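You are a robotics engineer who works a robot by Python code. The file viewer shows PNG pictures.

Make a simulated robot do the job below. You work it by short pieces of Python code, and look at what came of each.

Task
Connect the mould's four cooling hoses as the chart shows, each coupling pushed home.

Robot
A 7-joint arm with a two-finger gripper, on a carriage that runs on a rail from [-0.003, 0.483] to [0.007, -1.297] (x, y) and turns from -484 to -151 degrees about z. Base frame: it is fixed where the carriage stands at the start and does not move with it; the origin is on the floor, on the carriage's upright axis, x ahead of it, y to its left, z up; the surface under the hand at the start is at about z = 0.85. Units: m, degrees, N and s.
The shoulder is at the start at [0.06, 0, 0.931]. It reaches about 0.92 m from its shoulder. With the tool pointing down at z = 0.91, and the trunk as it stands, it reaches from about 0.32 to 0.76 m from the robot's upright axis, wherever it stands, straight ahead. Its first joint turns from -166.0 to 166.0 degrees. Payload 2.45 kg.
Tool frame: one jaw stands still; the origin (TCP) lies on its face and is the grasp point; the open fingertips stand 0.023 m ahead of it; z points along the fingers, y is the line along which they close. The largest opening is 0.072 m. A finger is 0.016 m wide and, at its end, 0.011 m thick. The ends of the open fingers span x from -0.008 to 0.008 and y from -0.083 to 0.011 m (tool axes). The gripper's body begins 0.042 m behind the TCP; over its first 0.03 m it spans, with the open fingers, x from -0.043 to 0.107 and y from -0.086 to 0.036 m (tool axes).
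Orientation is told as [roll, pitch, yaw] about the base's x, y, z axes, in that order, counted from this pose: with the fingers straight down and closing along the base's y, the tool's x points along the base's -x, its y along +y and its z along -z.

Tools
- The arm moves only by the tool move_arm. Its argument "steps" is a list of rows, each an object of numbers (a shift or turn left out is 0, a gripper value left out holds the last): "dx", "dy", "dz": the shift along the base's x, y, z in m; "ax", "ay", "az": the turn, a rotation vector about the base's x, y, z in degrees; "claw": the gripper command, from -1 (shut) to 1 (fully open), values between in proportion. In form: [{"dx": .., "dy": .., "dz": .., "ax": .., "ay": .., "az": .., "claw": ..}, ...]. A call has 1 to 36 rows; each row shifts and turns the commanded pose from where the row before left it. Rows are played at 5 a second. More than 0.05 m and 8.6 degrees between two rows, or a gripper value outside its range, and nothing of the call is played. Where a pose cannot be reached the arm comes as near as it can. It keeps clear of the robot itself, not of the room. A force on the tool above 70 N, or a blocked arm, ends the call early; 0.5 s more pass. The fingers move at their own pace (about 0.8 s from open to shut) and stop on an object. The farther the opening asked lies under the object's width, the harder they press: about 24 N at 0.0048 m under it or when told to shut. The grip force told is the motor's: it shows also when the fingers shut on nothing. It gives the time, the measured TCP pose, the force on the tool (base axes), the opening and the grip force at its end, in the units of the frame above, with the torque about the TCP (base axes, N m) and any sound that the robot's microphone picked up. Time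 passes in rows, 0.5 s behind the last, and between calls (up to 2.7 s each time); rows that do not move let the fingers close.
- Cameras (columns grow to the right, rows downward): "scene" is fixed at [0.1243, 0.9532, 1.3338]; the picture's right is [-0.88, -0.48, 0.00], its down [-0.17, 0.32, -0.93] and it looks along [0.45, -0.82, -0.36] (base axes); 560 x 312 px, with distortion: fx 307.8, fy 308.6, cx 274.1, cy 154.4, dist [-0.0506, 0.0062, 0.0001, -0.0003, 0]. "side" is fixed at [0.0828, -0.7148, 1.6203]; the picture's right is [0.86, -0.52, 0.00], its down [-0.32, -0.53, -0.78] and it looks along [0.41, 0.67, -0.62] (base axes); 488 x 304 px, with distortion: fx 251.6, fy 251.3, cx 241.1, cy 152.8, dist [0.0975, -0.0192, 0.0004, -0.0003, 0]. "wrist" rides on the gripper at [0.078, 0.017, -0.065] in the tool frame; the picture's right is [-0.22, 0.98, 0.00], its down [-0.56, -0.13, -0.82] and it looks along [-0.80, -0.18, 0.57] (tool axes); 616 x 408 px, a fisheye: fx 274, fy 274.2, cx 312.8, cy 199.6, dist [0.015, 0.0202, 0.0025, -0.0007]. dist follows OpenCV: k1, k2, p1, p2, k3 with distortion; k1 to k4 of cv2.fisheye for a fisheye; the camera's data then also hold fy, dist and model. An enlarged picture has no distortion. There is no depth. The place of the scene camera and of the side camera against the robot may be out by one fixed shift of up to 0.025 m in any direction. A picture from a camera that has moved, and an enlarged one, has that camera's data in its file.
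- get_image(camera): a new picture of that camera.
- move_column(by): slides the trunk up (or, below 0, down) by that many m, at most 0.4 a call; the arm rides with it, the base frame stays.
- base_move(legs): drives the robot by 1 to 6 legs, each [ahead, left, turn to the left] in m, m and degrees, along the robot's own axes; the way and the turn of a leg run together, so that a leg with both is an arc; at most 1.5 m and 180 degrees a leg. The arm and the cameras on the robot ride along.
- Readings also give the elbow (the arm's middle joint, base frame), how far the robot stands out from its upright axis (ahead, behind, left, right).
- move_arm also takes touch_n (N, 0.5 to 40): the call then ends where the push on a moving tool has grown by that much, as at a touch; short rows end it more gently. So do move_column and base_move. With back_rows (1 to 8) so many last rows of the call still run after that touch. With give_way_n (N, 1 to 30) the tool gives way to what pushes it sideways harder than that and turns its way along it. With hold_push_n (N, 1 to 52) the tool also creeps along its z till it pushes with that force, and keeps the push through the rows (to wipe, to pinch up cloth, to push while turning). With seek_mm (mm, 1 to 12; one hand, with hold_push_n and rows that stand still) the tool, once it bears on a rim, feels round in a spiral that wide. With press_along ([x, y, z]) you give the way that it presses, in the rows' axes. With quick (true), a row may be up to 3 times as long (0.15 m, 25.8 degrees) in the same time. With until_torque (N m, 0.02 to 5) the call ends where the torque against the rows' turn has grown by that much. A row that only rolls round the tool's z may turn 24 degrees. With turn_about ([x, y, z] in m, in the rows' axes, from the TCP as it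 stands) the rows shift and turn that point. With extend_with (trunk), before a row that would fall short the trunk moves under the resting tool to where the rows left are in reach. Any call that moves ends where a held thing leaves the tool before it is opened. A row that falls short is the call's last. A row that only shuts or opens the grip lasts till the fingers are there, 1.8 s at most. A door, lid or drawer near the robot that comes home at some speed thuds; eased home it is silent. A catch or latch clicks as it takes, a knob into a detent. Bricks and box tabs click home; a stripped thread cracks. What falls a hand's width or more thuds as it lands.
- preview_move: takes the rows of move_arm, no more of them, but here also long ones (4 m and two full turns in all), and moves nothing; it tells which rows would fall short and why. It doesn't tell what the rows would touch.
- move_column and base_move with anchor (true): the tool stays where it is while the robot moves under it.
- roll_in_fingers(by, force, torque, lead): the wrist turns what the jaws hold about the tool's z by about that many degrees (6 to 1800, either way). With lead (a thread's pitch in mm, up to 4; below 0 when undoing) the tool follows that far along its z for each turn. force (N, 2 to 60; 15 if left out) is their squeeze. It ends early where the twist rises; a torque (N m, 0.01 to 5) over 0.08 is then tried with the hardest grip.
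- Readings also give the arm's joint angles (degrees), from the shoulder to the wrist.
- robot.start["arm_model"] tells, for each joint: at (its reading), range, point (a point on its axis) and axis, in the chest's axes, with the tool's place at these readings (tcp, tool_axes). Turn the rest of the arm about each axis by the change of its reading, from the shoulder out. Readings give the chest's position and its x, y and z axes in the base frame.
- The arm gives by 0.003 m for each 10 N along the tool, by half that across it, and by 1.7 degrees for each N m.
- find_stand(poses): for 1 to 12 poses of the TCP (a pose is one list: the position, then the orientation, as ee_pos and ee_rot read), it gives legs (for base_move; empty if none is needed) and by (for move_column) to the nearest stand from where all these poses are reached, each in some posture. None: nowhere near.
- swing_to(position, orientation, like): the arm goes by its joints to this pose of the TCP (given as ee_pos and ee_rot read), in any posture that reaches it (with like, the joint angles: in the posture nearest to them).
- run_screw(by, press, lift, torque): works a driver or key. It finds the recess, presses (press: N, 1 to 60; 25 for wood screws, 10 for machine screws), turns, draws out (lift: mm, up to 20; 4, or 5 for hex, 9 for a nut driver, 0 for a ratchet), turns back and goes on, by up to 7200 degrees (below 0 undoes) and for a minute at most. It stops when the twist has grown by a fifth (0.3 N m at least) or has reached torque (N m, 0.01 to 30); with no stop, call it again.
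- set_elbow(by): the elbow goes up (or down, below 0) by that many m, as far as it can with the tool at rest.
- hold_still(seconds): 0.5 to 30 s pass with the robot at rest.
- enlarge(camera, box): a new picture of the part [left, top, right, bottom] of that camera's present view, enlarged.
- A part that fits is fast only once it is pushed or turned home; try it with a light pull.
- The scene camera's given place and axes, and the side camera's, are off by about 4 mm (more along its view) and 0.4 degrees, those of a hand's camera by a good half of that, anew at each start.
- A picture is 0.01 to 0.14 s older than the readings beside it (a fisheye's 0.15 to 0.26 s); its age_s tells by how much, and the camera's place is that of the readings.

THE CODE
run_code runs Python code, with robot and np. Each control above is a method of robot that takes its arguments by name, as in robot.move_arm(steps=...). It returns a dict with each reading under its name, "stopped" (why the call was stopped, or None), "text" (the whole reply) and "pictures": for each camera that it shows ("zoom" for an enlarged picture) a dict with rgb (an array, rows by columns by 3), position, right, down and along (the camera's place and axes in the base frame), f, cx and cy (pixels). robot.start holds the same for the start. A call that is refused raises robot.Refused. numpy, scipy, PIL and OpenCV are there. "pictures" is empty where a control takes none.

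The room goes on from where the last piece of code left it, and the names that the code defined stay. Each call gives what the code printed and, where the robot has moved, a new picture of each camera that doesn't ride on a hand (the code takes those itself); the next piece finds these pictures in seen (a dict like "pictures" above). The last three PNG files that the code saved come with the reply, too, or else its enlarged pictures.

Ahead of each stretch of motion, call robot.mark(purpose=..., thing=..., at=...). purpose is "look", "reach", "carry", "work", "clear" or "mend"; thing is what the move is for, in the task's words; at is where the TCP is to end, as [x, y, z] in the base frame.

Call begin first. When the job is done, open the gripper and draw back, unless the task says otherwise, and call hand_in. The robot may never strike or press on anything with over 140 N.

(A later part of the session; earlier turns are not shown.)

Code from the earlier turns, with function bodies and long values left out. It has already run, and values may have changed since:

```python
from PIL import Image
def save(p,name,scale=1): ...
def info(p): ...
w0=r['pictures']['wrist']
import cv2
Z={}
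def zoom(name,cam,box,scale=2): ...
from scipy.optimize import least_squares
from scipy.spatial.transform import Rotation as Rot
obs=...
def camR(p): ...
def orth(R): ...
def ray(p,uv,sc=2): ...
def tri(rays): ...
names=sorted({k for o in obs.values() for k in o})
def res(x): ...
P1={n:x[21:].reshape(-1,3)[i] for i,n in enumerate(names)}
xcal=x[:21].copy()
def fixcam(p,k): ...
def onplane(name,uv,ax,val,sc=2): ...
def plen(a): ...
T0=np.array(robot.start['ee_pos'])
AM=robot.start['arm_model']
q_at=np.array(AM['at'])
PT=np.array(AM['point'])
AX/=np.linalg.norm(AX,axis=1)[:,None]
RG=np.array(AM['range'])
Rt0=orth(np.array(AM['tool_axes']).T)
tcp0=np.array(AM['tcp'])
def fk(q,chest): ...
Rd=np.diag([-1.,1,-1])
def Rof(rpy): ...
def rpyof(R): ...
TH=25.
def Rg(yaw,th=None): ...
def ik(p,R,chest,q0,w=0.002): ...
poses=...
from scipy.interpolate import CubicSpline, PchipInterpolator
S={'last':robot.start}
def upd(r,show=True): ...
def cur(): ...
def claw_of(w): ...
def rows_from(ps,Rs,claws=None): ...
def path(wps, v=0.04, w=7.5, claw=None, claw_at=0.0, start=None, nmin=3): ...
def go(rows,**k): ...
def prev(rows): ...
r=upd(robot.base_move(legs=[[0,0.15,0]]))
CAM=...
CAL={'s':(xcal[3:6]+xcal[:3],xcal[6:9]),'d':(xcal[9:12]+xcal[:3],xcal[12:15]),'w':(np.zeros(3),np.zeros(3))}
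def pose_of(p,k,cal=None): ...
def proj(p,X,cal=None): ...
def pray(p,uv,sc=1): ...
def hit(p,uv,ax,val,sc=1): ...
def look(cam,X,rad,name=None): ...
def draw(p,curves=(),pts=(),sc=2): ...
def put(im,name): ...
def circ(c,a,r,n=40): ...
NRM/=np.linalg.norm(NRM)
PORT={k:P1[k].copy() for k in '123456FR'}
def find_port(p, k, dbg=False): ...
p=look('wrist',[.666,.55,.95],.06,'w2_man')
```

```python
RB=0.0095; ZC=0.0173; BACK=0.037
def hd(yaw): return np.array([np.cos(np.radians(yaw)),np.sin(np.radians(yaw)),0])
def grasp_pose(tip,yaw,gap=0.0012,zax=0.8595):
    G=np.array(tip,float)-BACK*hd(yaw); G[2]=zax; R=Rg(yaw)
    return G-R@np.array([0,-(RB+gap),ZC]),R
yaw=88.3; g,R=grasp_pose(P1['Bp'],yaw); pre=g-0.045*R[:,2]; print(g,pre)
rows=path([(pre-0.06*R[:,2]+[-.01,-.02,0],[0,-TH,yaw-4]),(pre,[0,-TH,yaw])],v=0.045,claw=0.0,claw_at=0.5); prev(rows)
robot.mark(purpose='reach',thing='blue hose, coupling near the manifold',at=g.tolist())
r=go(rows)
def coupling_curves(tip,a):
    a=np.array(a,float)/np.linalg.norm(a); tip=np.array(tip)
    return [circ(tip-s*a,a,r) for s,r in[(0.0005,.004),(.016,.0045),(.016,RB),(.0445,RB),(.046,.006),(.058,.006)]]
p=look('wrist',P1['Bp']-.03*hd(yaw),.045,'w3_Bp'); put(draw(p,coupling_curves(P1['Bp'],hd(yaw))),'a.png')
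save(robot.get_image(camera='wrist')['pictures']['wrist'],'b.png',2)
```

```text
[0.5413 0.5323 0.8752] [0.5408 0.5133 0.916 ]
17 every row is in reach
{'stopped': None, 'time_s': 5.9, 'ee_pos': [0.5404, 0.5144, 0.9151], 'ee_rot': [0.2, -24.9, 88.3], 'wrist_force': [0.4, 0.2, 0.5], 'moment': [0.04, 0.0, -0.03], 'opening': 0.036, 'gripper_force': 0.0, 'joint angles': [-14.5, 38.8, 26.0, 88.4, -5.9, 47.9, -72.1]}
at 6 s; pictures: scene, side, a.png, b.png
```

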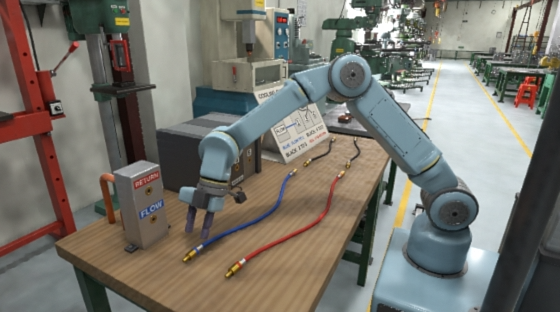

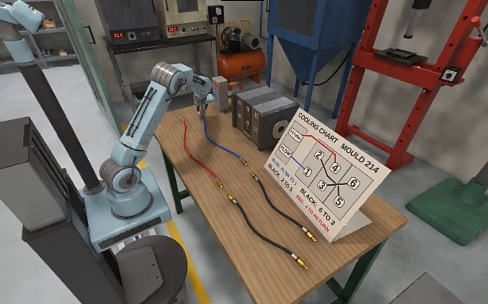

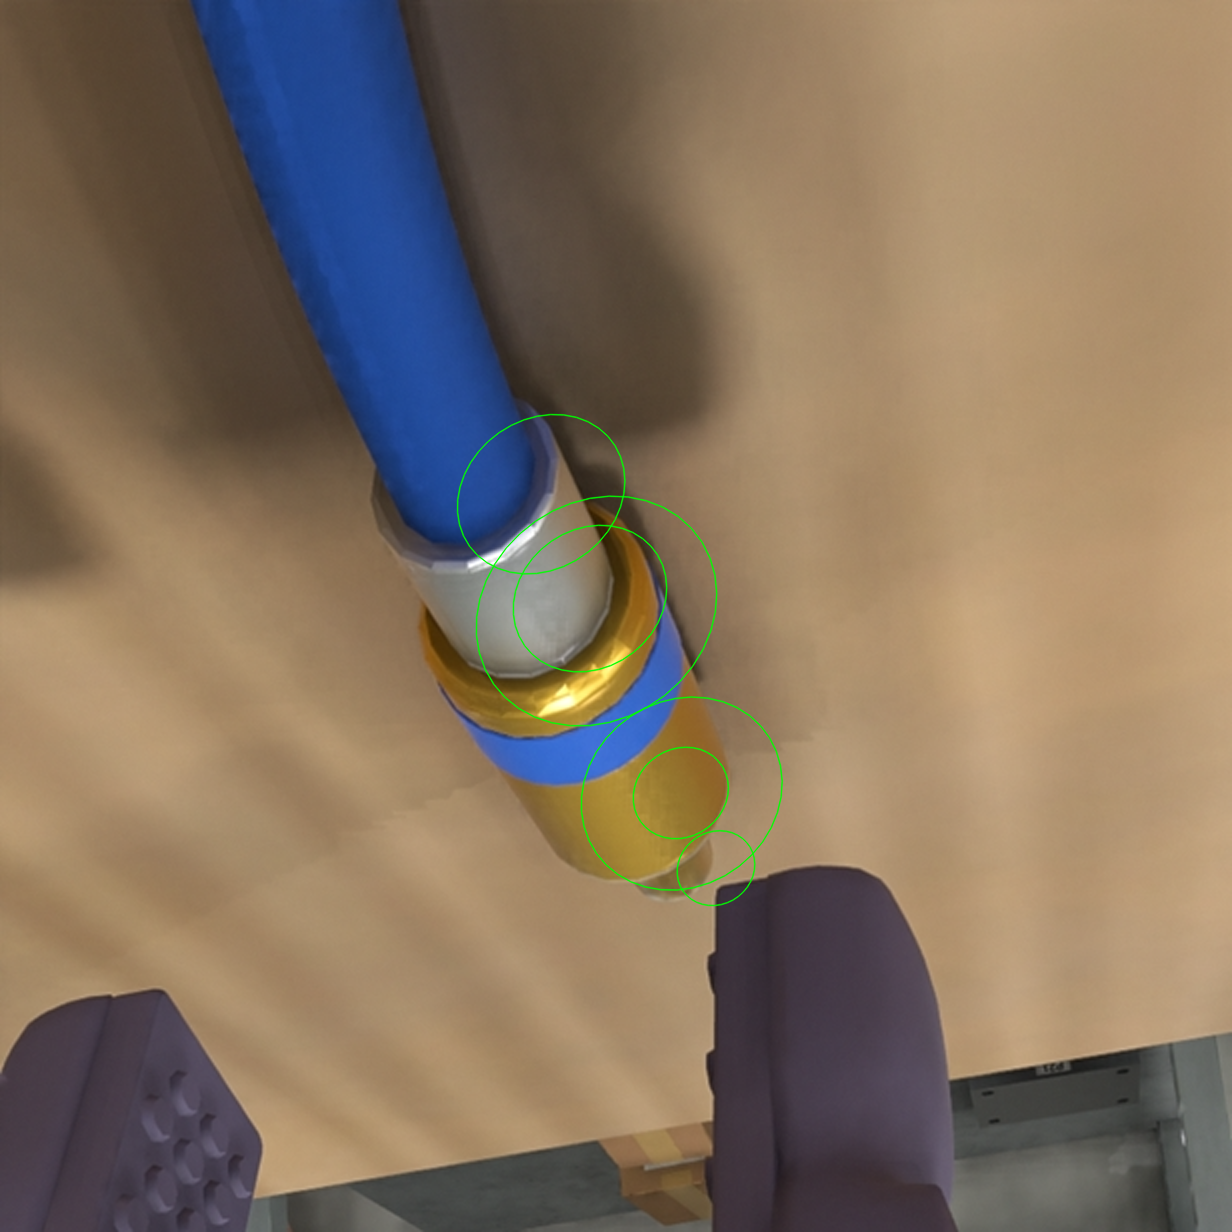

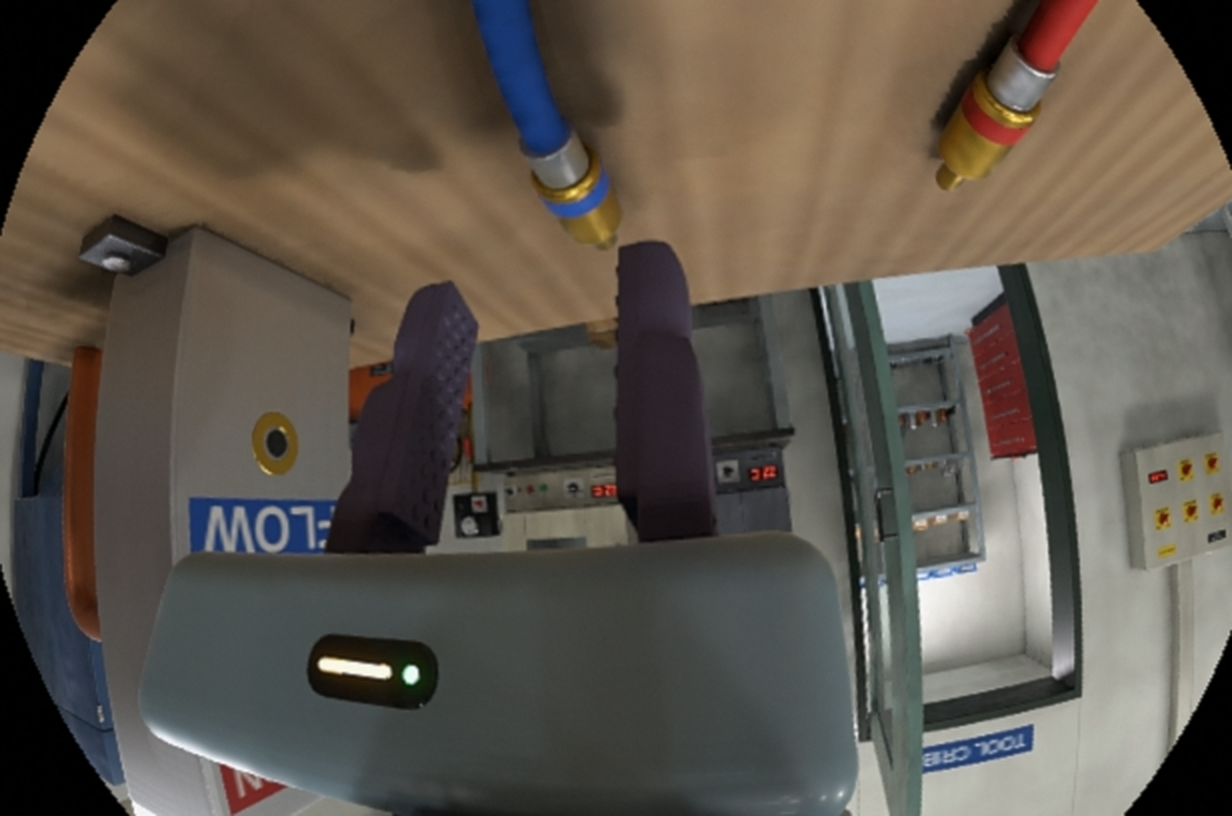

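```python
def finger_curves(ee,w):
    t,R=ee; out=[]
    for y in(0,-w):
        out.append(np.array([t+R@np.array(v) for v in[(.008,y,-.02),(.008,y,.023),(-.008,y,.023),(-.008,y,-.02)]]))
    return out
p=Z['w3_Bp']; print(info({k:v for k,v in p.items() if k not in('ee','k')}))
t,R=cur(); print('cam in tool',R.T@(np.array(p['position'])-t),(R.T@orth(camR(p))).T)
print('start cam in tool',Rd.T@(np.array(w0['position'])-T0),(Rd.T@orth(camR(w0))).T)
put(draw(p,finger_curves(cur(),.036)),'a.png')
p=look('wrist',PORT['F'],.03,'w3_F'); find_port(p,'F',True)
p=look('scene',t+[0,0.02,-.02],.06,'s3'); put(draw(p,finger_curves(cur(),.036)+coupling_curves(P1['Bp'],hd(yaw))),'b.png')
p=look('side',t+[0,0.02,-.02],.08,'d3'); put(draw(p,finger_curves(cur(),.036)+coupling_curves(P1['Bp'],hd(yaw))),'c.png')
```

```text
{'position': [0.5218, 0.4165, 0.9417], 'right': [-0.9699, 0.2252, 0.0929], 'down': [0.1301, 0.156, 0.9792], 'along': [0.206, 0.9617, -0.1806], 'f': 866.3, 'cx': 369.2, 'cy': 690.6, 'age_s': 0.193}
cam in tool [ 0.0781  0.0159 -0.0655] [[-0.2172  0.9761  0.0018]
 [-0.5572 -0.1225 -0.8213]
 [-0.8015 -0.1794  0.5705]]
start cam in tool [ 0.0791  0.018  -0.0658] [[-0.2184  0.9759  0.0001]
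 [-0.5596 -0.1251 -0.8193]
 [-0.7995 -0.179   0.5734]]
F [ 0.04 -6.57  2.1 ] 20.4 20.6
at 6 s; pictures: a.png, b.png, c.png
```

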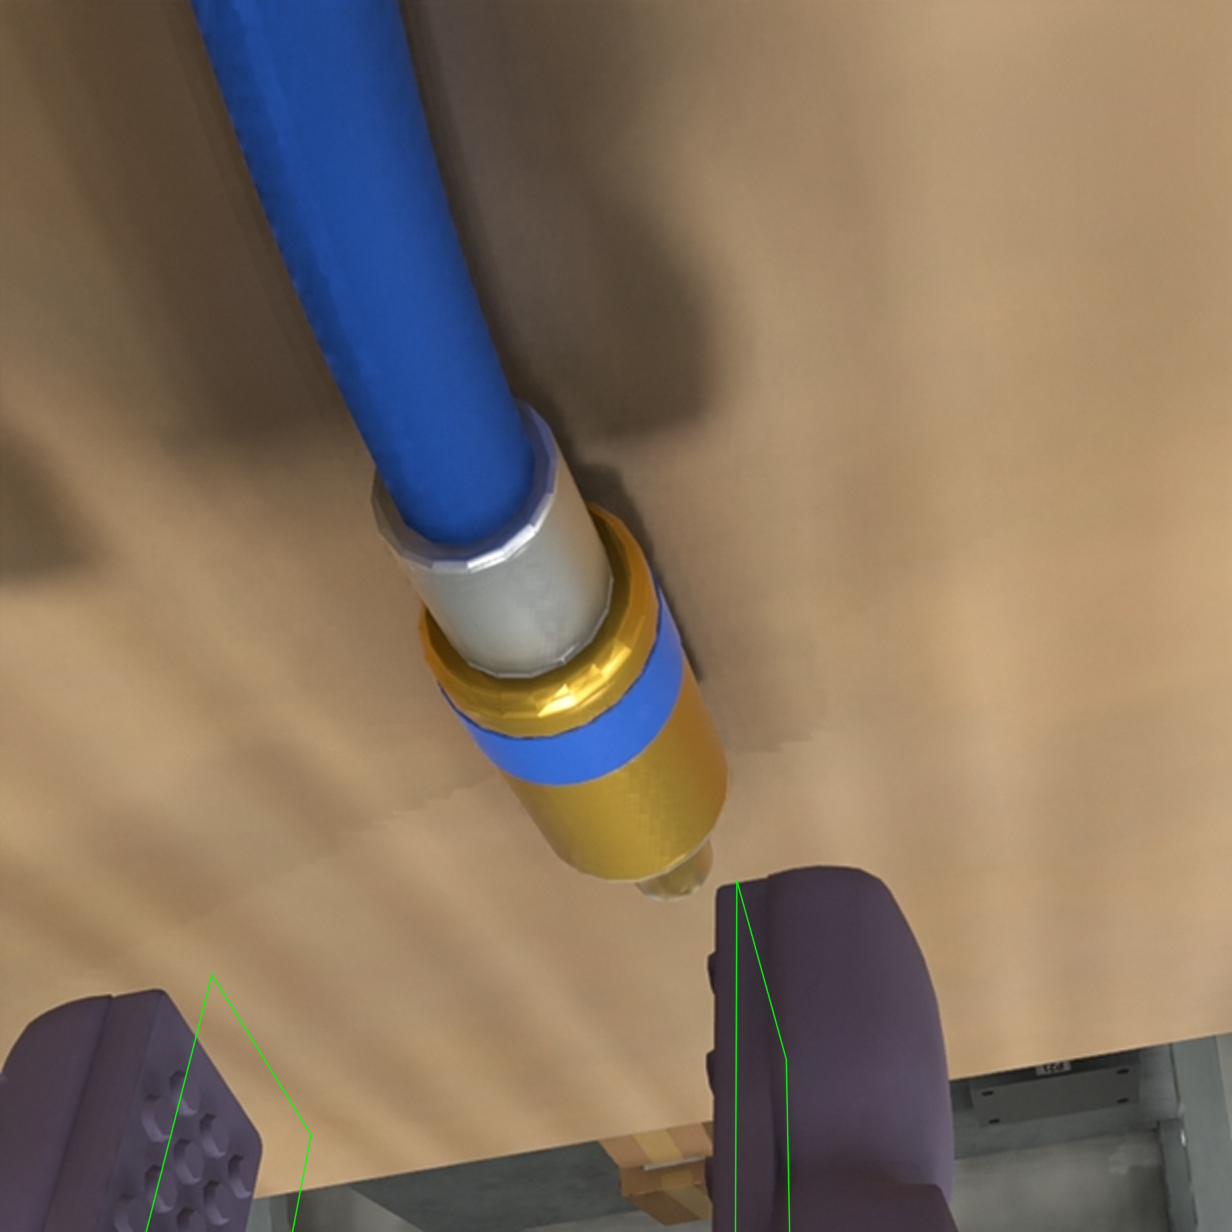

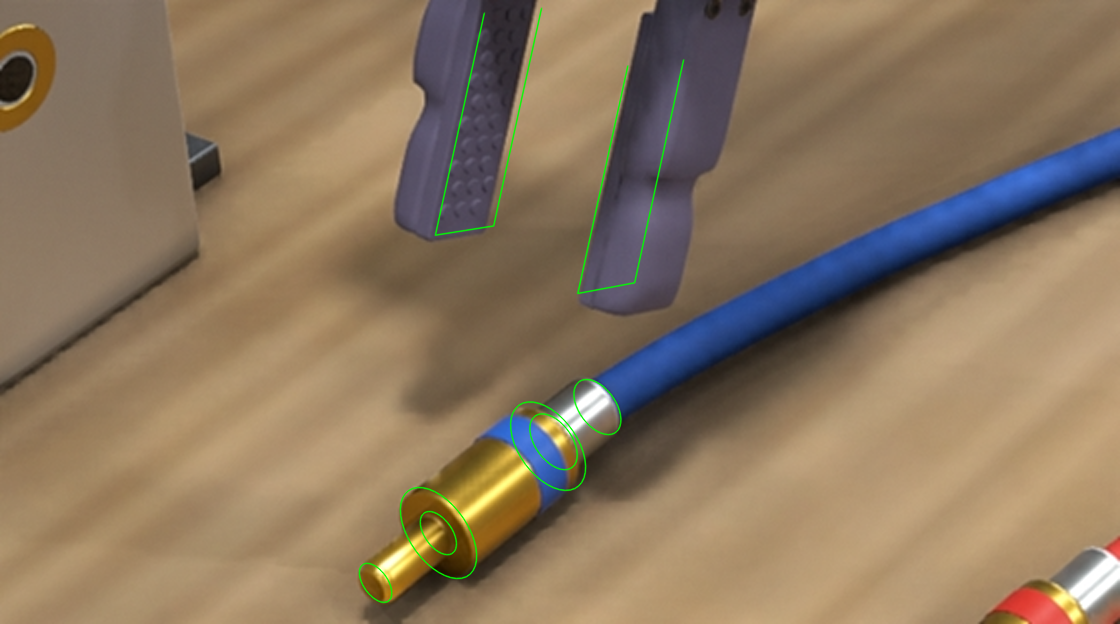

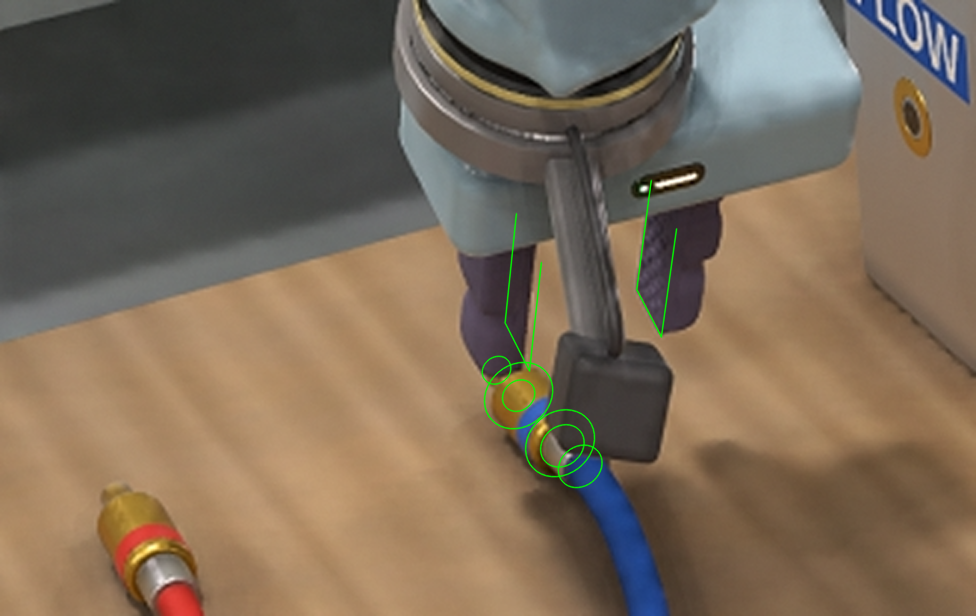

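```python
print(Z['w2_man']['position'],Z['w2_man']['right'],Z['w2_man']['along'])
RCT=Rd.T@orth(camR(w0)); TCT=np.array([0.078,0.017,-0.0655])
def ee_from(p):
    R=orth(camR(p))@RCT.T; return np.array(p['position'])-R@TCT,R
for n in('w_mould','w2_man','w3_Bp'): t,R=ee_from(Z[n]); print(n,t,rpyof(R))
for i in range(2):
    r=robot.get_image(camera='wrist'); print(r['pictures']['wrist']['position'], r.get('ee_pos'))
p=look('wrist',P1['Rp']-.03*hd(85),.04,'w3_Rp'); put(draw(p,coupling_curves(P1['Rp'],hd(85))),'a.png')
t,R=cur(); p=look('wrist',t+R@[0,-.018,.01],.045,'w3_fing'); put(draw(p),'b.png')
p=look('scene',t+R@[0,-.018,.015],.03,'s3b'); put(draw(p),'c.png')
```

```text
[0.2959 0.1136 1.3958] [0.218  0.9759 0.0012] [ 0.8   -0.178 -0.573]
w_mould [ 0.375  -0.0522  1.33  ] [0. 0. 0.]
w2_man [0.374  0.0967 1.3303] [ 0.0637 -0.0461  0.0226]
w3_Bp [0.5415 0.5144 0.9154] [  0.0301 -25.0778  88.3751]
[0.5218 0.4165 0.9417] None
[0.5218 0.4165 0.9417] None
at 6 s; pictures: a.png, b.png, c.png
```

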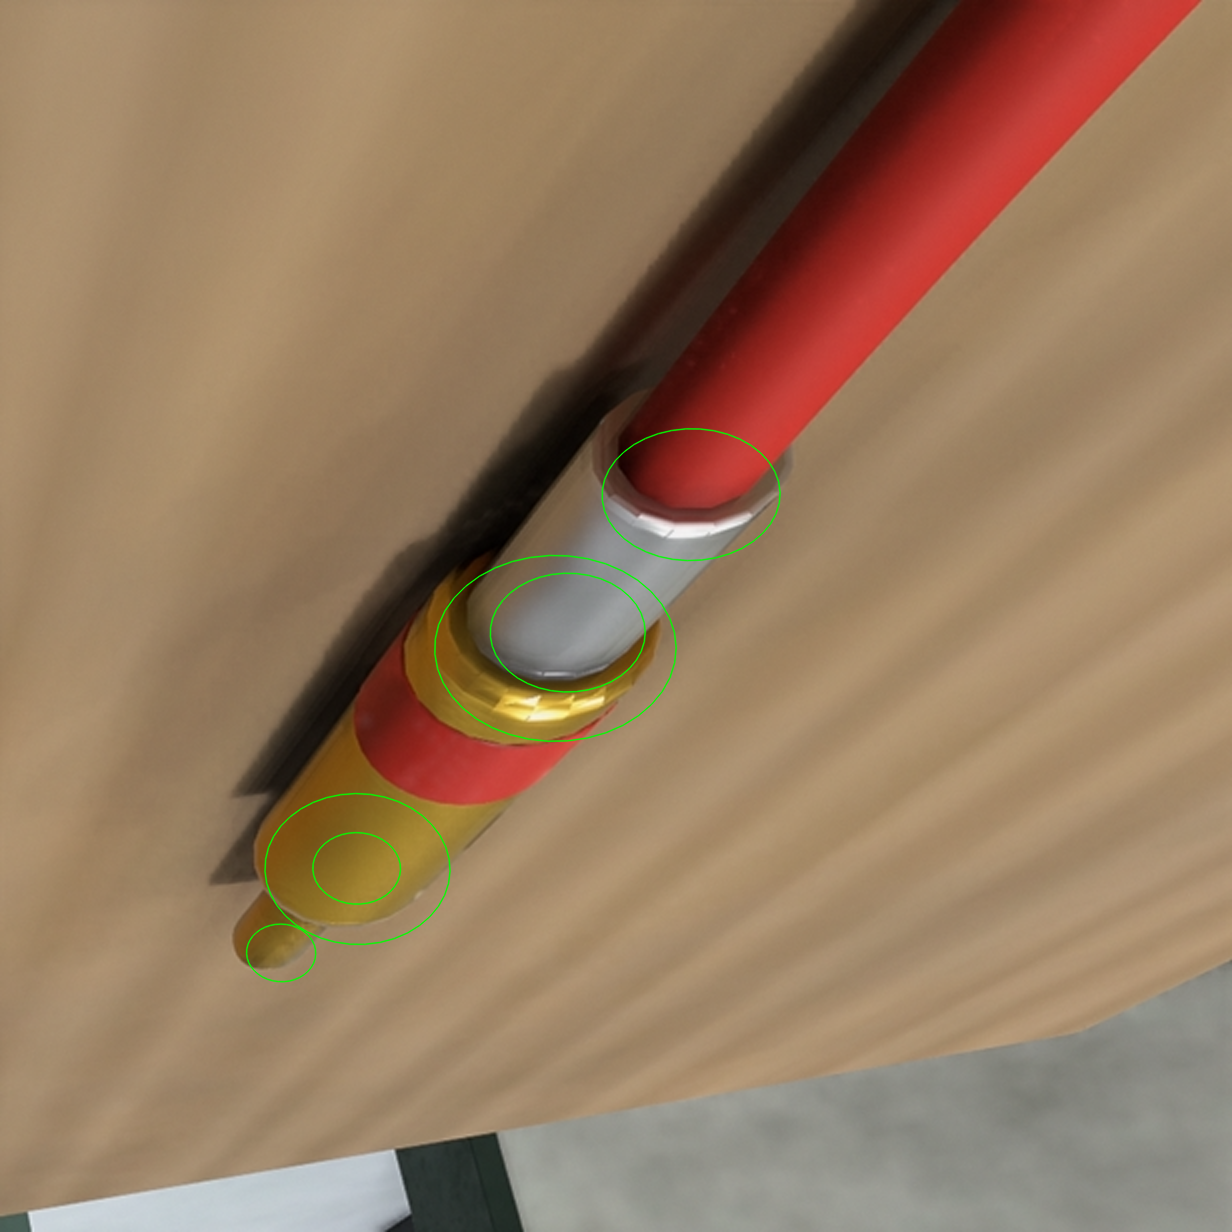

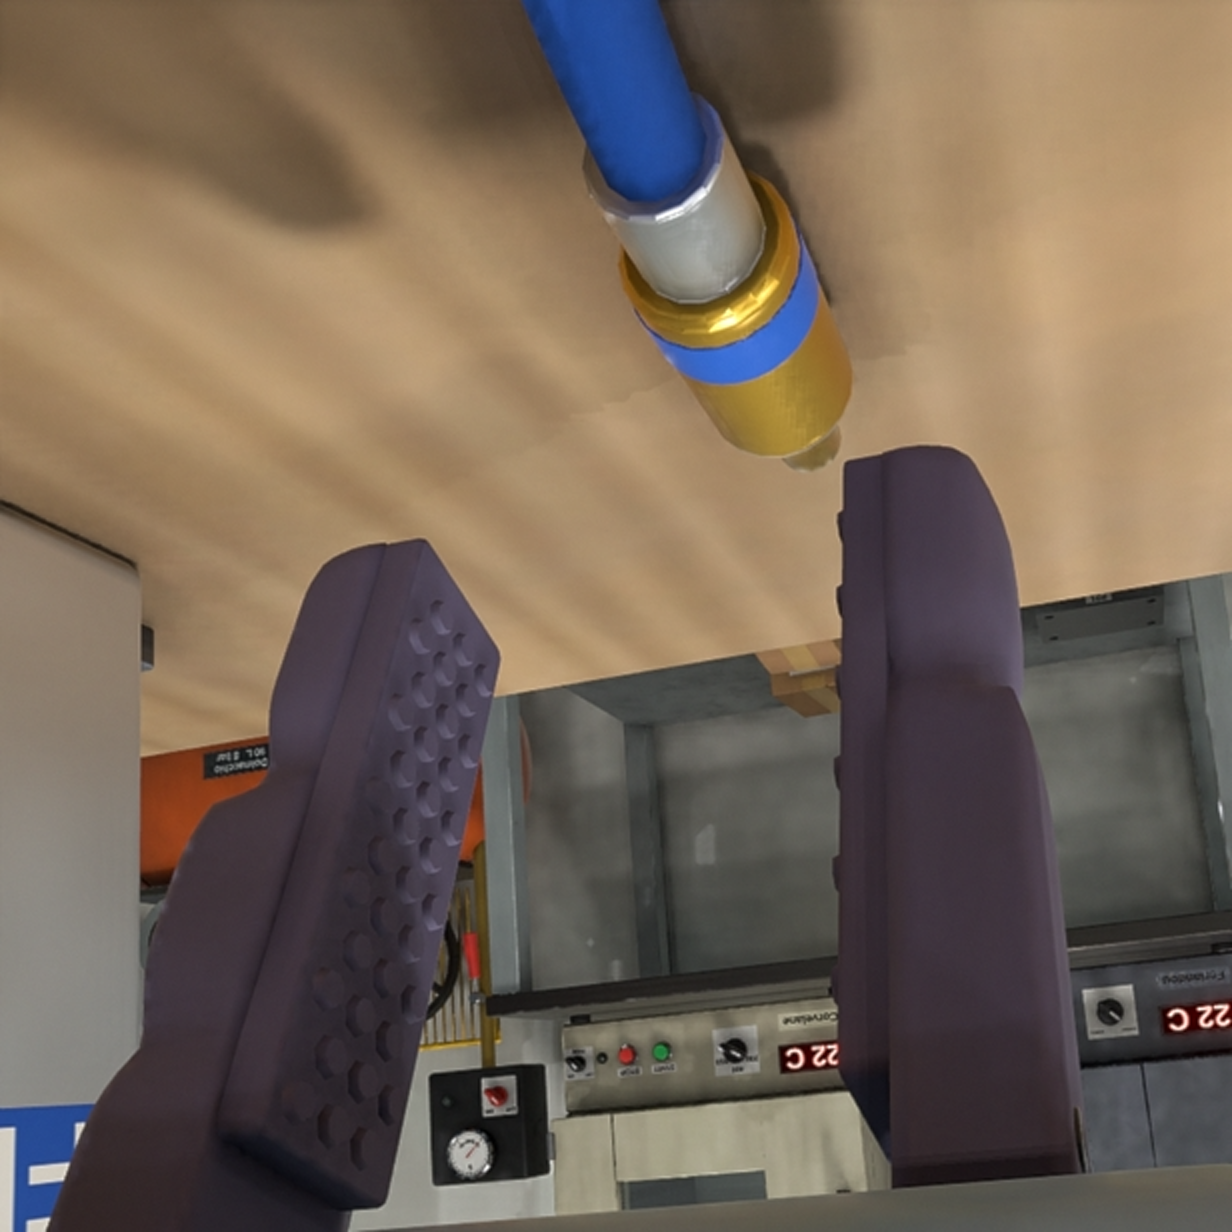

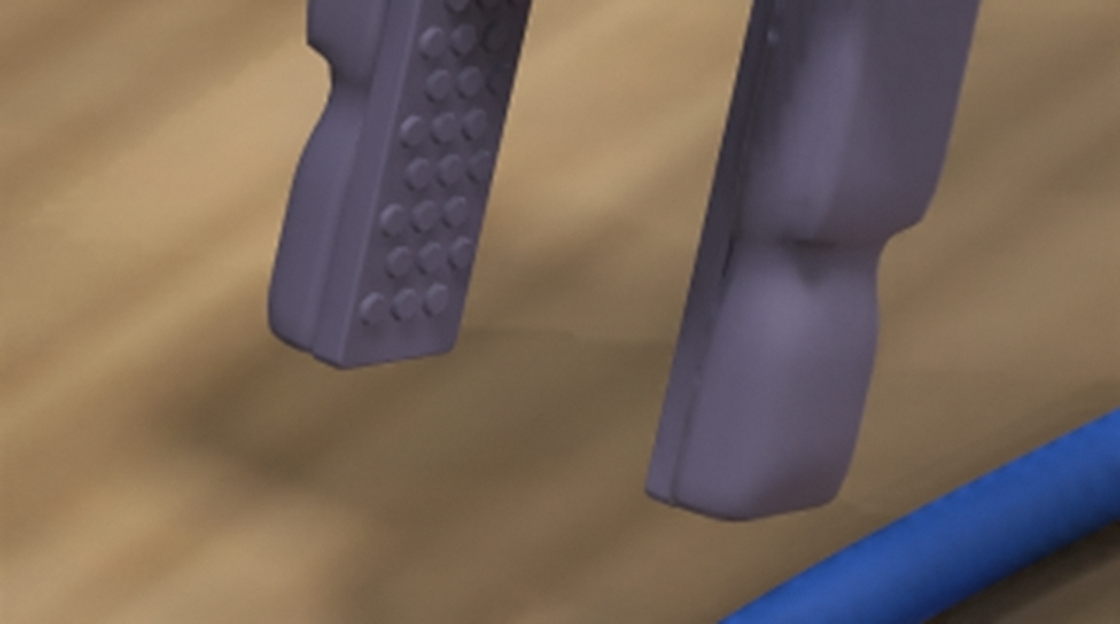

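```python
PO={}  # (image,point)->uv in 1x pixels
for i,o in obs.items():
    for n,uv in o.items(): PO[(i,n)]=(np.array(uv)/2-.5,0.5 if len(n)==1 else 1.5)
for i in('s_mould','d_mould','w_mould','s_man','d_man','w2_mould','w2_man','w3_F'):
    for k in '123456FR':
        try: uv=find_port(Z[i],k)
        except Exception as e: uv=None
        if uv is not None and ((i,k) in PO or i.startswith(('w2','w3'))):
            PO[(i,k)]=(uv,0.4)
print([k for k in PO if k[0].startswith(('w2','w3'))])
FO={('w3_fing','fA'):(845,462),('s3b','fB'):(646,491),('w3_fing','mA'):(426,540),('w3_fing','mB'):(500,657),('s3b','mA'):(453,351),('s3b','mB'):(342,367)}
CO={('w3_Bp','Bp'):{'fer':[(372,500),(386,543),(420,566),(470,572),(510,556),(545,520),(558,470),(548,425)],'b2':[(440,688),(480,725),(530,738),(590,722),(632,685),(655,640),(658,595)],'b1':[(485,757),(520,780),(560,785),(610,770),(655,735),(682,685)],'sh':[(560,858),(590,877),(630,881),(680,862),(712,825),(728,775)]},
('w3_Rp','Rp'):{'b2':[(405,650),(415,690),(450,725),(500,743),(550,741),(595,722)],'b1':[(356,720),(375,765),(420,797),(470,804),(520,792)],'sh':[(256,860),(272,897),(310,920),(360,923),(410,905)],'fer':[(595,460),(608,502),(640,527),(680,537),(730,530),(770,505),(793,465)]}}
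def poseid(i): return {'w_':0,'w2':1,'w3':2}.get(i[:2])
ee3=ee_from(Z['w3_Bp'])
def unpack(x):
    cal={'s':(x[3:6]+x[:3],x[6:9]),'d':(x[9:12]+x[:3],x[12:15]),'w':(x[15:18],x[18:21])}
    return cal,x[21:39].reshape(3,6),x[39:46],x[46:].reshape(-1,3)
def campose(i,cal,pe):
    p=Z[i];R,t=pose_of(p,p['k'],cal)
    if p['k']=='w': e=pe[poseid(i)]; R=Rot.from_rotvec(e[3:]).as_matrix()@R; t=t+e[:3]
    return R,t
def res2(x):
    cal,pe,m,P=unpack(x); out=[]; g=lambda n:P[names.index(n)]; C={i:campose(i,cal,pe) for i in {k[0] for k in list(PO)+list(FO)+list(CO)}}
    def pj(i,X): R,t=C[i];p=Z[i];q=R.T@(X-t); return q[:2]/q[2]*p['f']+[p['cx'],p['cy']]
    for (i,n),(uv,s) in PO.items(): out+=list((pj(i,g(n))-uv)/s)
    fp={'fA':(.0078,m[0],.023),'fB':(-.0078,m[0],.023),'mA':(.0078,-.036-m[0],.023),'mB':(-.0078,-.036-m[0],.023)}
    for (i,n),uv in FO.items(): out+=list((pj(i,ee3[0]+pe[2,:3]+ee3[1]@np.array(fp[n]))-(np.array(uv)/2-.5))/(2.5 if i[0]=='w' else 1.5))
    ring={'sh':(.0163,m[1]),'b1':(m[2],m[1]+.0001),'b2':(m[3],m[1]+.0001),'fer':(.0577,m[4])}
    for (i,n),d in CO.items():
        a=g(n)-g(n+'_f');a/=np.linalg.norm(a); R,t=C[i];p=Z[i]
        for k,l in d.items():
            s,r=ring[k];c=g(n)-s*a
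            for uv in l:
                dd=R@np.array([(uv[0]/2-.5-p['cx'])/p['f'],(uv[1]/2-.5-p['cy'])/p['f'],1]); X=t+dd*((c-t)@a)/(dd@a); out.append((np.linalg.norm(X-c)-r)/0.0003)
    out+=list(x[:3]/0.012)
    for j,(a,b) in enumerate([(.004,.4),(.004,.4),(.002,.25)]): out+=list(x[3+6*j:6+6*j]/a)+list(x[6+6*j:9+6*j]/np.radians(b))
    out+=list((pe[:,:3]/.0007).ravel())+list((pe[:,3:]/np.radians(.1)).ravel())
    out+=list((m-[.0008,.0095,.035,.0415,.0065,0,0])/[.0005,.0005,.002,.002,.001,1,1])
    for a,b in('13','35','24','46'): out.append((g(a)[2]-g(b)[2])/0.0002)
    for a,b in('12','34','56','FR'): out+=list((g(a)[:2]-g(b)[:2])/0.0003)
    tips=['Bp','Rp','Bm','Rm','K1p','K2p','K1m','K2m']; zs=np.array([g(n)[2] for n in tips]); out+=list((zs-zs.mean())/0.0005)
    return np.array(out)
x0=np.r_[xcal[:15],np.zeros(24),[.0008,.0095,.035,.0415,.0065,0,0],np.array([P1[n] for n in names]).ravel()]
sol=least_squares(res2,x0,loss='soft_l1',x_scale=0.001); cal,pe,m,P=unpack(sol.x)
print('rms',np.sqrt(np.mean(sol.fun**2)),np.abs(sol.fun).max()); print({k:(v[0],np.degrees(v[1])) for k,v in cal.items()}); print(pe[:,:3],np.degrees(pe[:,3:])); print(m)
P2={n:P[i] for i,n in enumerate(names)}
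for n in names: print(n,P2[n],np.round((P2[n]-P1[n])*1000,1))
for n in ['Bp','Rp','Bm','Rm','K1p','K2p','K1m','K2m']:
    d=P2[n]-P2[n+'_f']; print(n,np.linalg.norm(d),np.degrees(np.arctan2(d[1],d[0])),np.degrees(np.arcsin(d[2]/.058)))
```

```text
[('w2_mould', '1'), ('w2_mould', '2'), ('w2_mould', '3'), ('w2_mould', '4'), ('w2_mould', '5'), ('w2_mould', '6'), ('w2_man', 'F'), ('w2_man', 'R'), ('w3_F', 'F')]
rms 0.4285905456995641 3.2636309755408015
{'s': (array([ 0.0011, -0.0009, -0.0194]), array([-0.0413,  0.0085, -0.119 ])), 'd': (array([-0.0005,  0.0049, -0.0148]), array([-0.0271, -0.0107, -0.0413])), 'w': (array([ 0.0008, -0.0007,  0.0026]), array([-0.0963, -0.0193,  0.1594]))}
[[-0.0001 -0.0001  0.0002]
 [ 0.0001 -0.0001 -0.0003]
 [ 0.      0.0002  0.0001]] [[ 0.0011 -0.0357  0.03  ]
 [-0.0694  0.0176 -0.0058]
 [ 0.0034  0.1237 -0.0054]]
[ 0.0008  0.0091  0.0343  0.0414  0.0065  0.     -0.    ]
1 [0.6696 0.2772 0.9151] [ 1.7 -1.1  0.1]
2 [0.6695 0.2772 0.99  ] [ 1.6 -1.1 -0.2]
3 [0.6698 0.2023 0.9152] [ 1.5 -0.8  0.1]
4 [0.6697 0.2022 0.99  ] [ 1.4 -0.8 -0.3]
5 [0.6701 0.1272 0.9152] [ 1.4 -0.8  0.2]
6 [0.6701 0.1272 0.99  ] [ 1.3 -0.8 -0.3]
Bm [0.5449 0.0069 0.8594] [ 1.6 -0.1  0.5]
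Bm_f [0.5448 0.065  0.8607] [ 1.7 -0.3  0.6]
Bp [0.5562 0.574  0.8595] [ 2.9 -2.2  0.3]
Bp_f [0.5547 0.5165 0.8601] [ 3.1 -1.9 -0.1]
F [0.6683 0.5472 0.9153] [ 2.  -1.9  0.3]
K1m [ 0.5376 -0.4267  0.8595] [1.1 1.7 0.2]
K1m_f [ 0.5373 -0.3689  0.8596] [1.  1.5 0.6]
K1p [ 0.5347 -0.0397  0.8594] [1.6 0.1 0.5]
K1p_f [ 0.5347 -0.0977  0.8616] [1.5 0.4 0.5]
K2m [ 0.4518 -0.4803  0.8594] [1.3 2.1 0.3]
K2m_f [ 0.4422 -0.4241  0.8596] [1.4 1.8 0.3]
K2p [ 0.3864 -0.1002  0.8592] [2.  0.6 0.6]
K2p_f [ 0.3961 -0.157   0.86  ] [2.  0.8 0.2]
R [0.6682 0.5471 0.9903] [ 1.9 -1.9  0. ]
Rm [ 0.3856 -0.0576  0.8594] [2.1 0.4 0.3]
Rm_f [0.391  0.     0.8597] [2.2 0.2 0.3]
Rp [0.4466 0.5672 0.8594] [ 3.2 -1.8  0.1]
Rp_f [0.441  0.5093 0.8601] [ 2.8 -1.6  0. ]
cf [ 0.5753 -0.4535  0.8552] [0.7 1.8 0.7]
cn [ 0.6092 -0.0349  0.854 ] [1.3 0.  0.8]
mA [0.6706 0.2398 1.0491] [ 1.2 -1.2  0.1]
mB [0.6715 0.1644 1.0488] [ 1.  -1.   0.2]
nA [0.6695 0.5851 1.0385] [ 2.1 -2.2  0.2]
nB [0.671  0.5071 1.0384] [ 1.9 -2.   0.2]
Bp 0.05752553999196594 88.46422063738262 -0.5507058260199676
Rp 0.0581364677858552 84.46315177071024 -0.626033518369561
Bm 0.05814197173661925 -89.86003534389656 -1.233974422666697
Rm 0.057916958135867495 -95.36585810138351 -0.2893740983539378
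K1p 0.05798342236483635 89.99164909898184 -2.1494480664969347
K2p 0.05753871058823115 99.62748297741871 -0.726282824141209
K1m 0.05783656722859042 -89.70419444516108 -0.1307873898410727
K2m 0.057032043622525876 -80.34759244467097 -0.23971432364428627
at 6 s; pictures: none, as the robot has not moved
```

```python
CAL=cal; PORT={k:P2[k].copy() for k in '123456FR'}
NRM=hd(0.28); RB=0.009; ZC=0.0175; ZAX=0.8594
def cur():
    return ee_from(robot.get_image(camera='wrist')['pictures']['wrist'])
def grasp_pose(tip,yaw,gap=0.0008,zax=ZAX):
    G=np.array(tip,float)-BACK*hd(yaw); G[2]=zax; R=Rg(yaw)
    return G-R@np.array([0,-(RB+gap),ZC]),R
RINGS=[(0.0006,.0038),(.016,.0045),(.0163,.0091),(.0343,.0092),(.0414,.0092),(.0445,.009),(.046,.0065),(.0577,.0065)]
def coupling_curves(tip,a):
    a=np.array(a,float)/np.linalg.norm(a); tip=np.array(tip)
    return [circ(tip-s*a,a,r) for s,r in RINGS]
yaw=88.45; g,R=grasp_pose(P2['Bp'],yaw); print(g)
rows=path([(g-0.022*R[:,2]+0.001*R[:,1],[0,-TH,yaw]),(g,[0,-TH,yaw])],v=0.015)
r=go(rows); t,Rr=cur(); print(t-g,rpyof(Rr))
p=look('wrist',P2['Bp']-.035*hd(yaw),.035); put(draw(p,coupling_curves(P2['Bp'],hd(yaw))),'a.png')
p=look('scene',P2['Bp']-.035*hd(yaw),.035); put(draw(p,finger_curves((t,Rr),.036)),'b.png')
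```

```text
[0.5452 0.5299 0.8753]
{'stopped': None, 'time_s': 7.2, 'ee_pos': [0.5448, 0.5276, 0.8751], 'ee_rot': [0.2, -24.9, 88.3], 'wrist_force': [0.0, -0.1, -1.1], 'moment': [-0.03, 0.03, 0.04], 'opening': 0.036, 'gripper_force': 0.2, 'joint angles': [-16.4, 43.2, 25.2, 88.0, -5.6, 43.1, -70.4]}
[-0.0006 -0.0024 -0.0016] [  0.0435 -24.9196  88.4142]
at 7 s; pictures: scene, side, a.png, b.png
```

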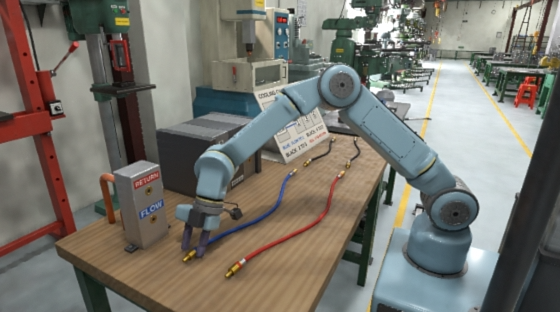

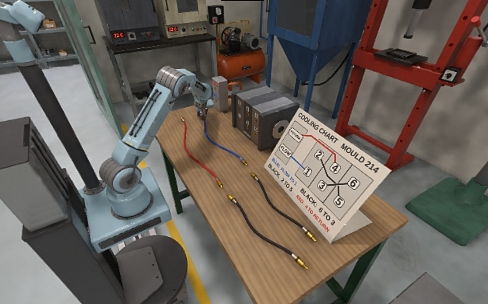

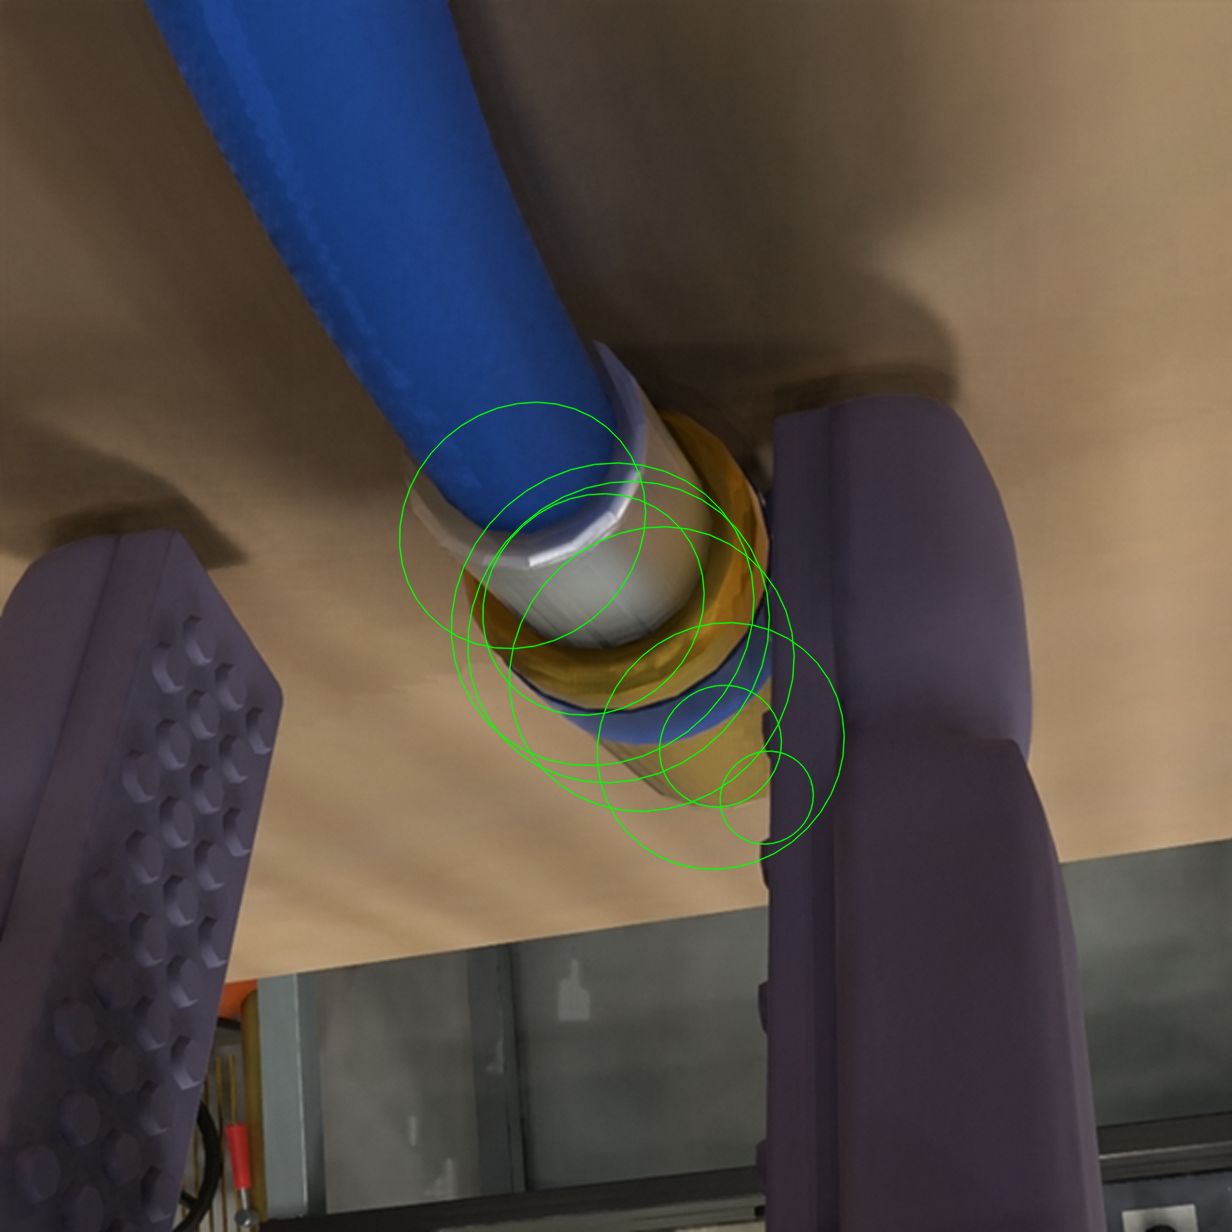

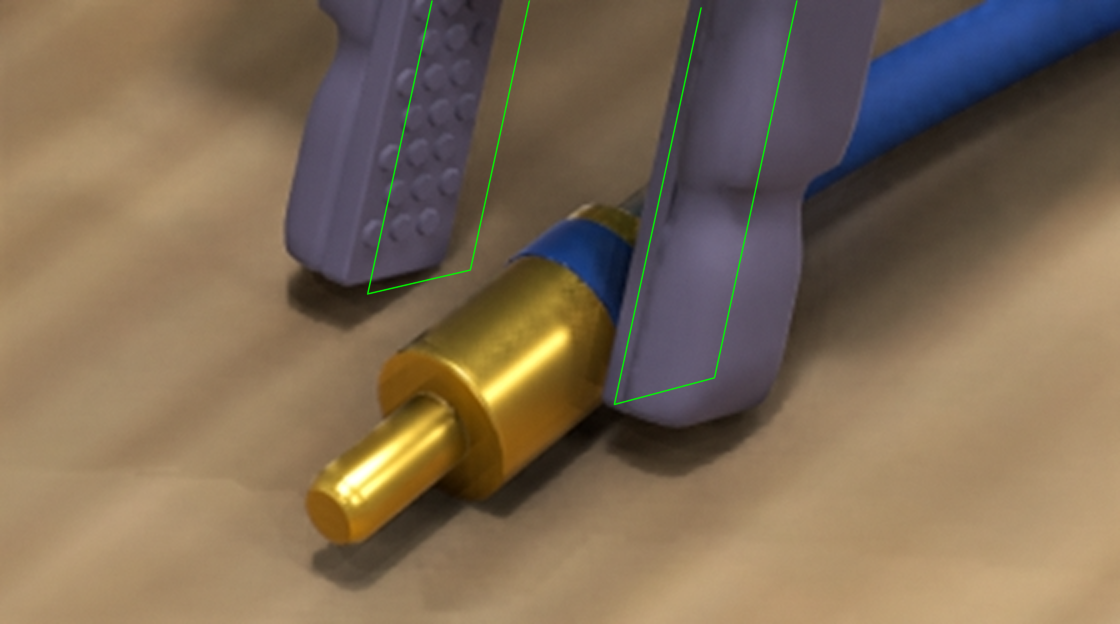

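```python
from scipy.optimize import minimize
from scipy.ndimage import map_coordinates, gaussian_filter
# commanded pose, tracked exactly
CMD={'t':np.array([0.5445,0.5288,0.8759])+[0.0003,0.0003,-0.0003],'R':Rg(88.45)}
def cur(): return CMD['t'].copy(),CMD['R'].copy()
def track(rows):
    for r in rows:
        CMD['t']=CMD['t']+[r.get('dx',0),r.get('dy',0),r.get('dz',0)]; CMD['R']=Rot.from_rotvec([r.get('ax',0),r.get('ay',0),r.get('az',0)],degrees=True).as_matrix()@CMD['R']
def go(rows,**k):
    for i in range(0,len(rows),36):
        r=upd(robot.move_arm(steps=rows[i:i+36],**k)); track(rows[i:i+36])
        if r['stopped']: print('STOPPED: CMD is uncertain'); break
    print('reading-CMD mm',np.round((np.array(r['ee_pos'])-CMD['t'])*1000,1))
    return r
def setcam(p,ee=None):
    # put the wrist picture at the given hand pose
    t,R=ee if ee is not None else cur(); Rc=R@RCT
    p['position']=t+R@TCT; p['right'],p['down'],p['along']=Rc.T; p['ee']=(t,R); return p
_look=look
def look(cam,X,rad,name=None):
    p=_look(cam,X,rad,name)
    return setcam(p) if cam=='wrist' else p
def dirv(yaw,pit): return np.array([np.cos(pit)*np.cos(yaw),np.cos(pit)*np.sin(yaw),np.sin(pit)])
CYL=[(.001,.016,.0045),(.016,.0448,.009),(.0448,.058,.0065),(.058,.075,.0048)]
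def occluded(X,o,tip,a,ee,w,extra=None):
    d=o-X; d/=np.linalg.norm(d,axis=1)[:,None]; ts=np.r_[np.arange(.0012,.03,.0006),np.arange(.03,.09,.0015)]
    Y=X[:,None]+ts[None,:,None]*d[:,None]; s=(tip-Y)@a; rr=np.linalg.norm(Y-tip+s[...,None]*a,axis=2); oc=np.zeros(s.shape,bool)
    for s0,s1,r in CYL: oc|=(s>s0+.0001)&(s<s1-.0001)&(rr<r-.00015)
    if ee is not None:
        L=(Y-ee[0])@ee[1]; fin=(np.abs(L[...,0])<.0092)&(L[...,2]<.0242)&(L[...,2]>-.045)
        oc|=fin&(((L[...,1]>-.0006)&(L[...,1]<.014))|((L[...,1]<-w+.0006)&(L[...,1]>-w-.014)))
        oc|=(np.abs(L[...,0])<.024)&(L[...,2]<-.041)&(L[...,2]>-.09)&(L[...,1]>-.087)&(L[...,1]<.037)
    if extra is not None: oc|=extra(Y)
    return oc.any(1)
def model_pts(tip,a,o):
    u=np.cross(a,[0,0,1.]);u/=np.linalg.norm(u);v=np.cross(a,u); X=[];T=[]
    for s,r,n in[(.0008,.0042,14),(.0162,.009,44),(.0343,.0092,44),(.0414,.0092,44),(.046,.0065,24),(.0578,.0065,32),(.058,.0049,20)]:
        t=np.arange(n)*2*np.pi/n; X.append(tip-s*a+r*(np.outer(np.cos(t),u)+np.outer(np.sin(t),v))); T.append(np.outer(-np.sin(t),u)+np.outer(np.cos(t),v))
    e=o-tip; e=e-(e@a)*a; D=np.linalg.norm(e); e/=D; f=np.cross(a,e)
    for s0,s1,r,n in[(.002,.015,.0045,8),(.017,.0335,.009,10),(.035,.041,.0092,4),(.047,.057,.0065,7)]:
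        c=min(r/D,.99)
        for sg in(1,-1):
            X.append(tip-np.outer(np.linspace(s0,s1,n),a)+r*(c*e+sg*np.sqrt(1-c*c)*f)); T.append(np.tile(a,(n,1)))
    return np.vstack(X),np.vstack(T)
def grads(p,sig):
    lab=cv2.cvtColor(np.ascontiguousarray(p['rgb']).astype(np.float32)/255,cv2.COLOR_RGB2LAB)*[.6,1,1]
    return [(gaussian_filter(lab[...,c],sig,order=(0,1))*sig,gaussian_filter(lab[...,c],sig,order=(1,0))*sig) for c in range(3)]
def fit_coupling(ps,tip,yaw,pit=0.,w=.036,search=.004,sig_ang=(3,3),fixz=None,ee='cur',extra=None,sig_pos=.004):
    ee=cur() if isinstance(ee,str) else ee
    x0=np.r_[np.array(tip)-.035*dirv(np.radians(yaw),np.radians(pit)),yaw,pit]*[1000,1000,1000,1,1]
    def un(x): a=dirv(np.radians(x[3]),np.radians(x[4])); return x[:3]/1000+.035*a,a
    os_=[pose_of(p,p['k'])[1] for p in ps]; mmpx=[p['f']*.001/np.linalg.norm(o-tip) for p,o in zip(ps,os_)]
    def vis(x):
        t,a=un(x); return [~occluded(model_pts(t,a,o)[0],o,t,a,ee,w,extra) for o in os_]
    def cost(x,G,V):
        t,a=un(x); tot=0
        for p,o,g,v in zip(ps,os_,G,V):
            X,T=model_pts(t,a,o);X=X[v];T=T[v]
            if len(X)<5: continue
            uv=proj(p,X); tv=proj(p,X+1e-4*T)-uv; tv/=np.linalg.norm(tv,axis=1)[:,None]+1e-12; co=[uv[:,1],uv[:,0]]; mg=0
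            for gx,gy in g: mg=mg+(map_coordinates(gx,co,order=1)*-tv[:,1]+map_coordinates(gy,co,order=1)*tv[:,0])**2
            tot-=np.sum(np.log1p(np.sqrt(mg)/2.5))/100
        tot+=.01*(((x[3]-x0[3])/sig_ang[0])**2+((x[4]-x0[4])/sig_ang[1])**2+np.sum(((x[:3]-x0[:3])/(sig_pos*1000))**2))
        if fixz is not None: tot+=.02*((x[2]-fixz*1000)/.5)**2
        return tot
    x=x0.copy(); V=vis(x)
    if search:
        G=[grads(p,max(1.,.45*m)) for p,m in zip(ps,mmpx)]; Rc=pose_of(ps[0],ps[0]['k'])[0]; d=(x[:3]/1000-os_[0]);d/=np.linalg.norm(d); e1=np.cross(d,Rc[:,1]);e1/=np.linalg.norm(e1);e2=np.cross(d,e1)
        g=np.arange(-search*1000,search*1000+.1,.7); c=[(cost(np.r_[x[:3]+i*e1+j*e2,x[3:]],G,V),i,j) for i in g for j in g]; _,i,j=min(c); x[:3]+=i*e1+j*e2
    for sg in(.45,.22,.12):
        G=[grads(p,max(.9,sg*m)) for p,m in zip(ps,mmpx)]; V=vis(x)
        for _ in range(2):
            s=minimize(cost,x,args=(G,V),method='Nelder-Mead',options=dict(initial_simplex=np.vstack([x,x+np.diag([1,1,1,2,2])*sg*2]),xatol=.02,fatol=1e-4,maxfev=500)); x=s.x
    t,a=un(x); ims=[]
    for p,o,v in zip(ps,os_,vis(x)):
        im=draw(p)
        for u_,v_ in (proj(p,model_pts(t,a,o)[0][v])+.5)*2-.5: cv2.circle(im,(int(round(u_)),int(round(v_))),2,(0,255,0),-1)
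        ims.append(im)
    print('tip',t,'yaw %.2f pitch %.2f cost %.2f'%(x[3],x[4],s.fun))
    if ee is not None:
        tl=ee[1].T@(t-ee[0]); al=ee[1].T@a; k=-tl[0]/al[0]; print(' in tool: axis at x=0',np.round((tl+k*al)*1000,2),'back %.1f'%(-k*1000),'dir',al)
    return t,a,ims
p=look('wrist',P2['Bp']-.035*hd(yaw),.035,'w4')
t_,a_,ims=fit_coupling([p],P2['Bp'],88.45,-.5); put(ims[0],'a.png')
p=setcam(dict(Z['w3_Bp']),(CMD['t']-[.0037,.0155,-.0401],Rg(88.3))); t2,a2,ims=fit_coupling([p],P2['Bp'],88.45,-.5,ee=p['ee']); put(ims[0],'b.png')
p=look('scene',P2['Bp']-.035*hd(yaw),.035); t3,a3,ims=fit_coupling([p],P2['Bp'],88.45,-.5,search=0,sig_pos=.001); put(ims[0],'c.png')
```

```text
tip [0.5557 0.5757 0.8571] yaw 88.79 pitch -0.07 cost -1.16
 in tool: axis at x=0 [ 0.   -9.83 20.31] back 38.3 dir [-0.9058  0.006   0.4238]
tip [0.5559 0.5727 0.8598] yaw 88.51 pitch -0.45 cost -2.01
 in tool: axis at x=0 [  0.   -13.14  61.37] back 33.6 dir [-0.903   0.0036  0.4297]
tip [0.5567 0.5747 0.8592] yaw 88.21 pitch 0.64 cost -1.12
 in tool: axis at x=0 [  0.   -10.47  18.62] back 38.0 dir [-0.911  -0.0042  0.4125]
at 7 s; pictures: a.png, b.png, c.png
```

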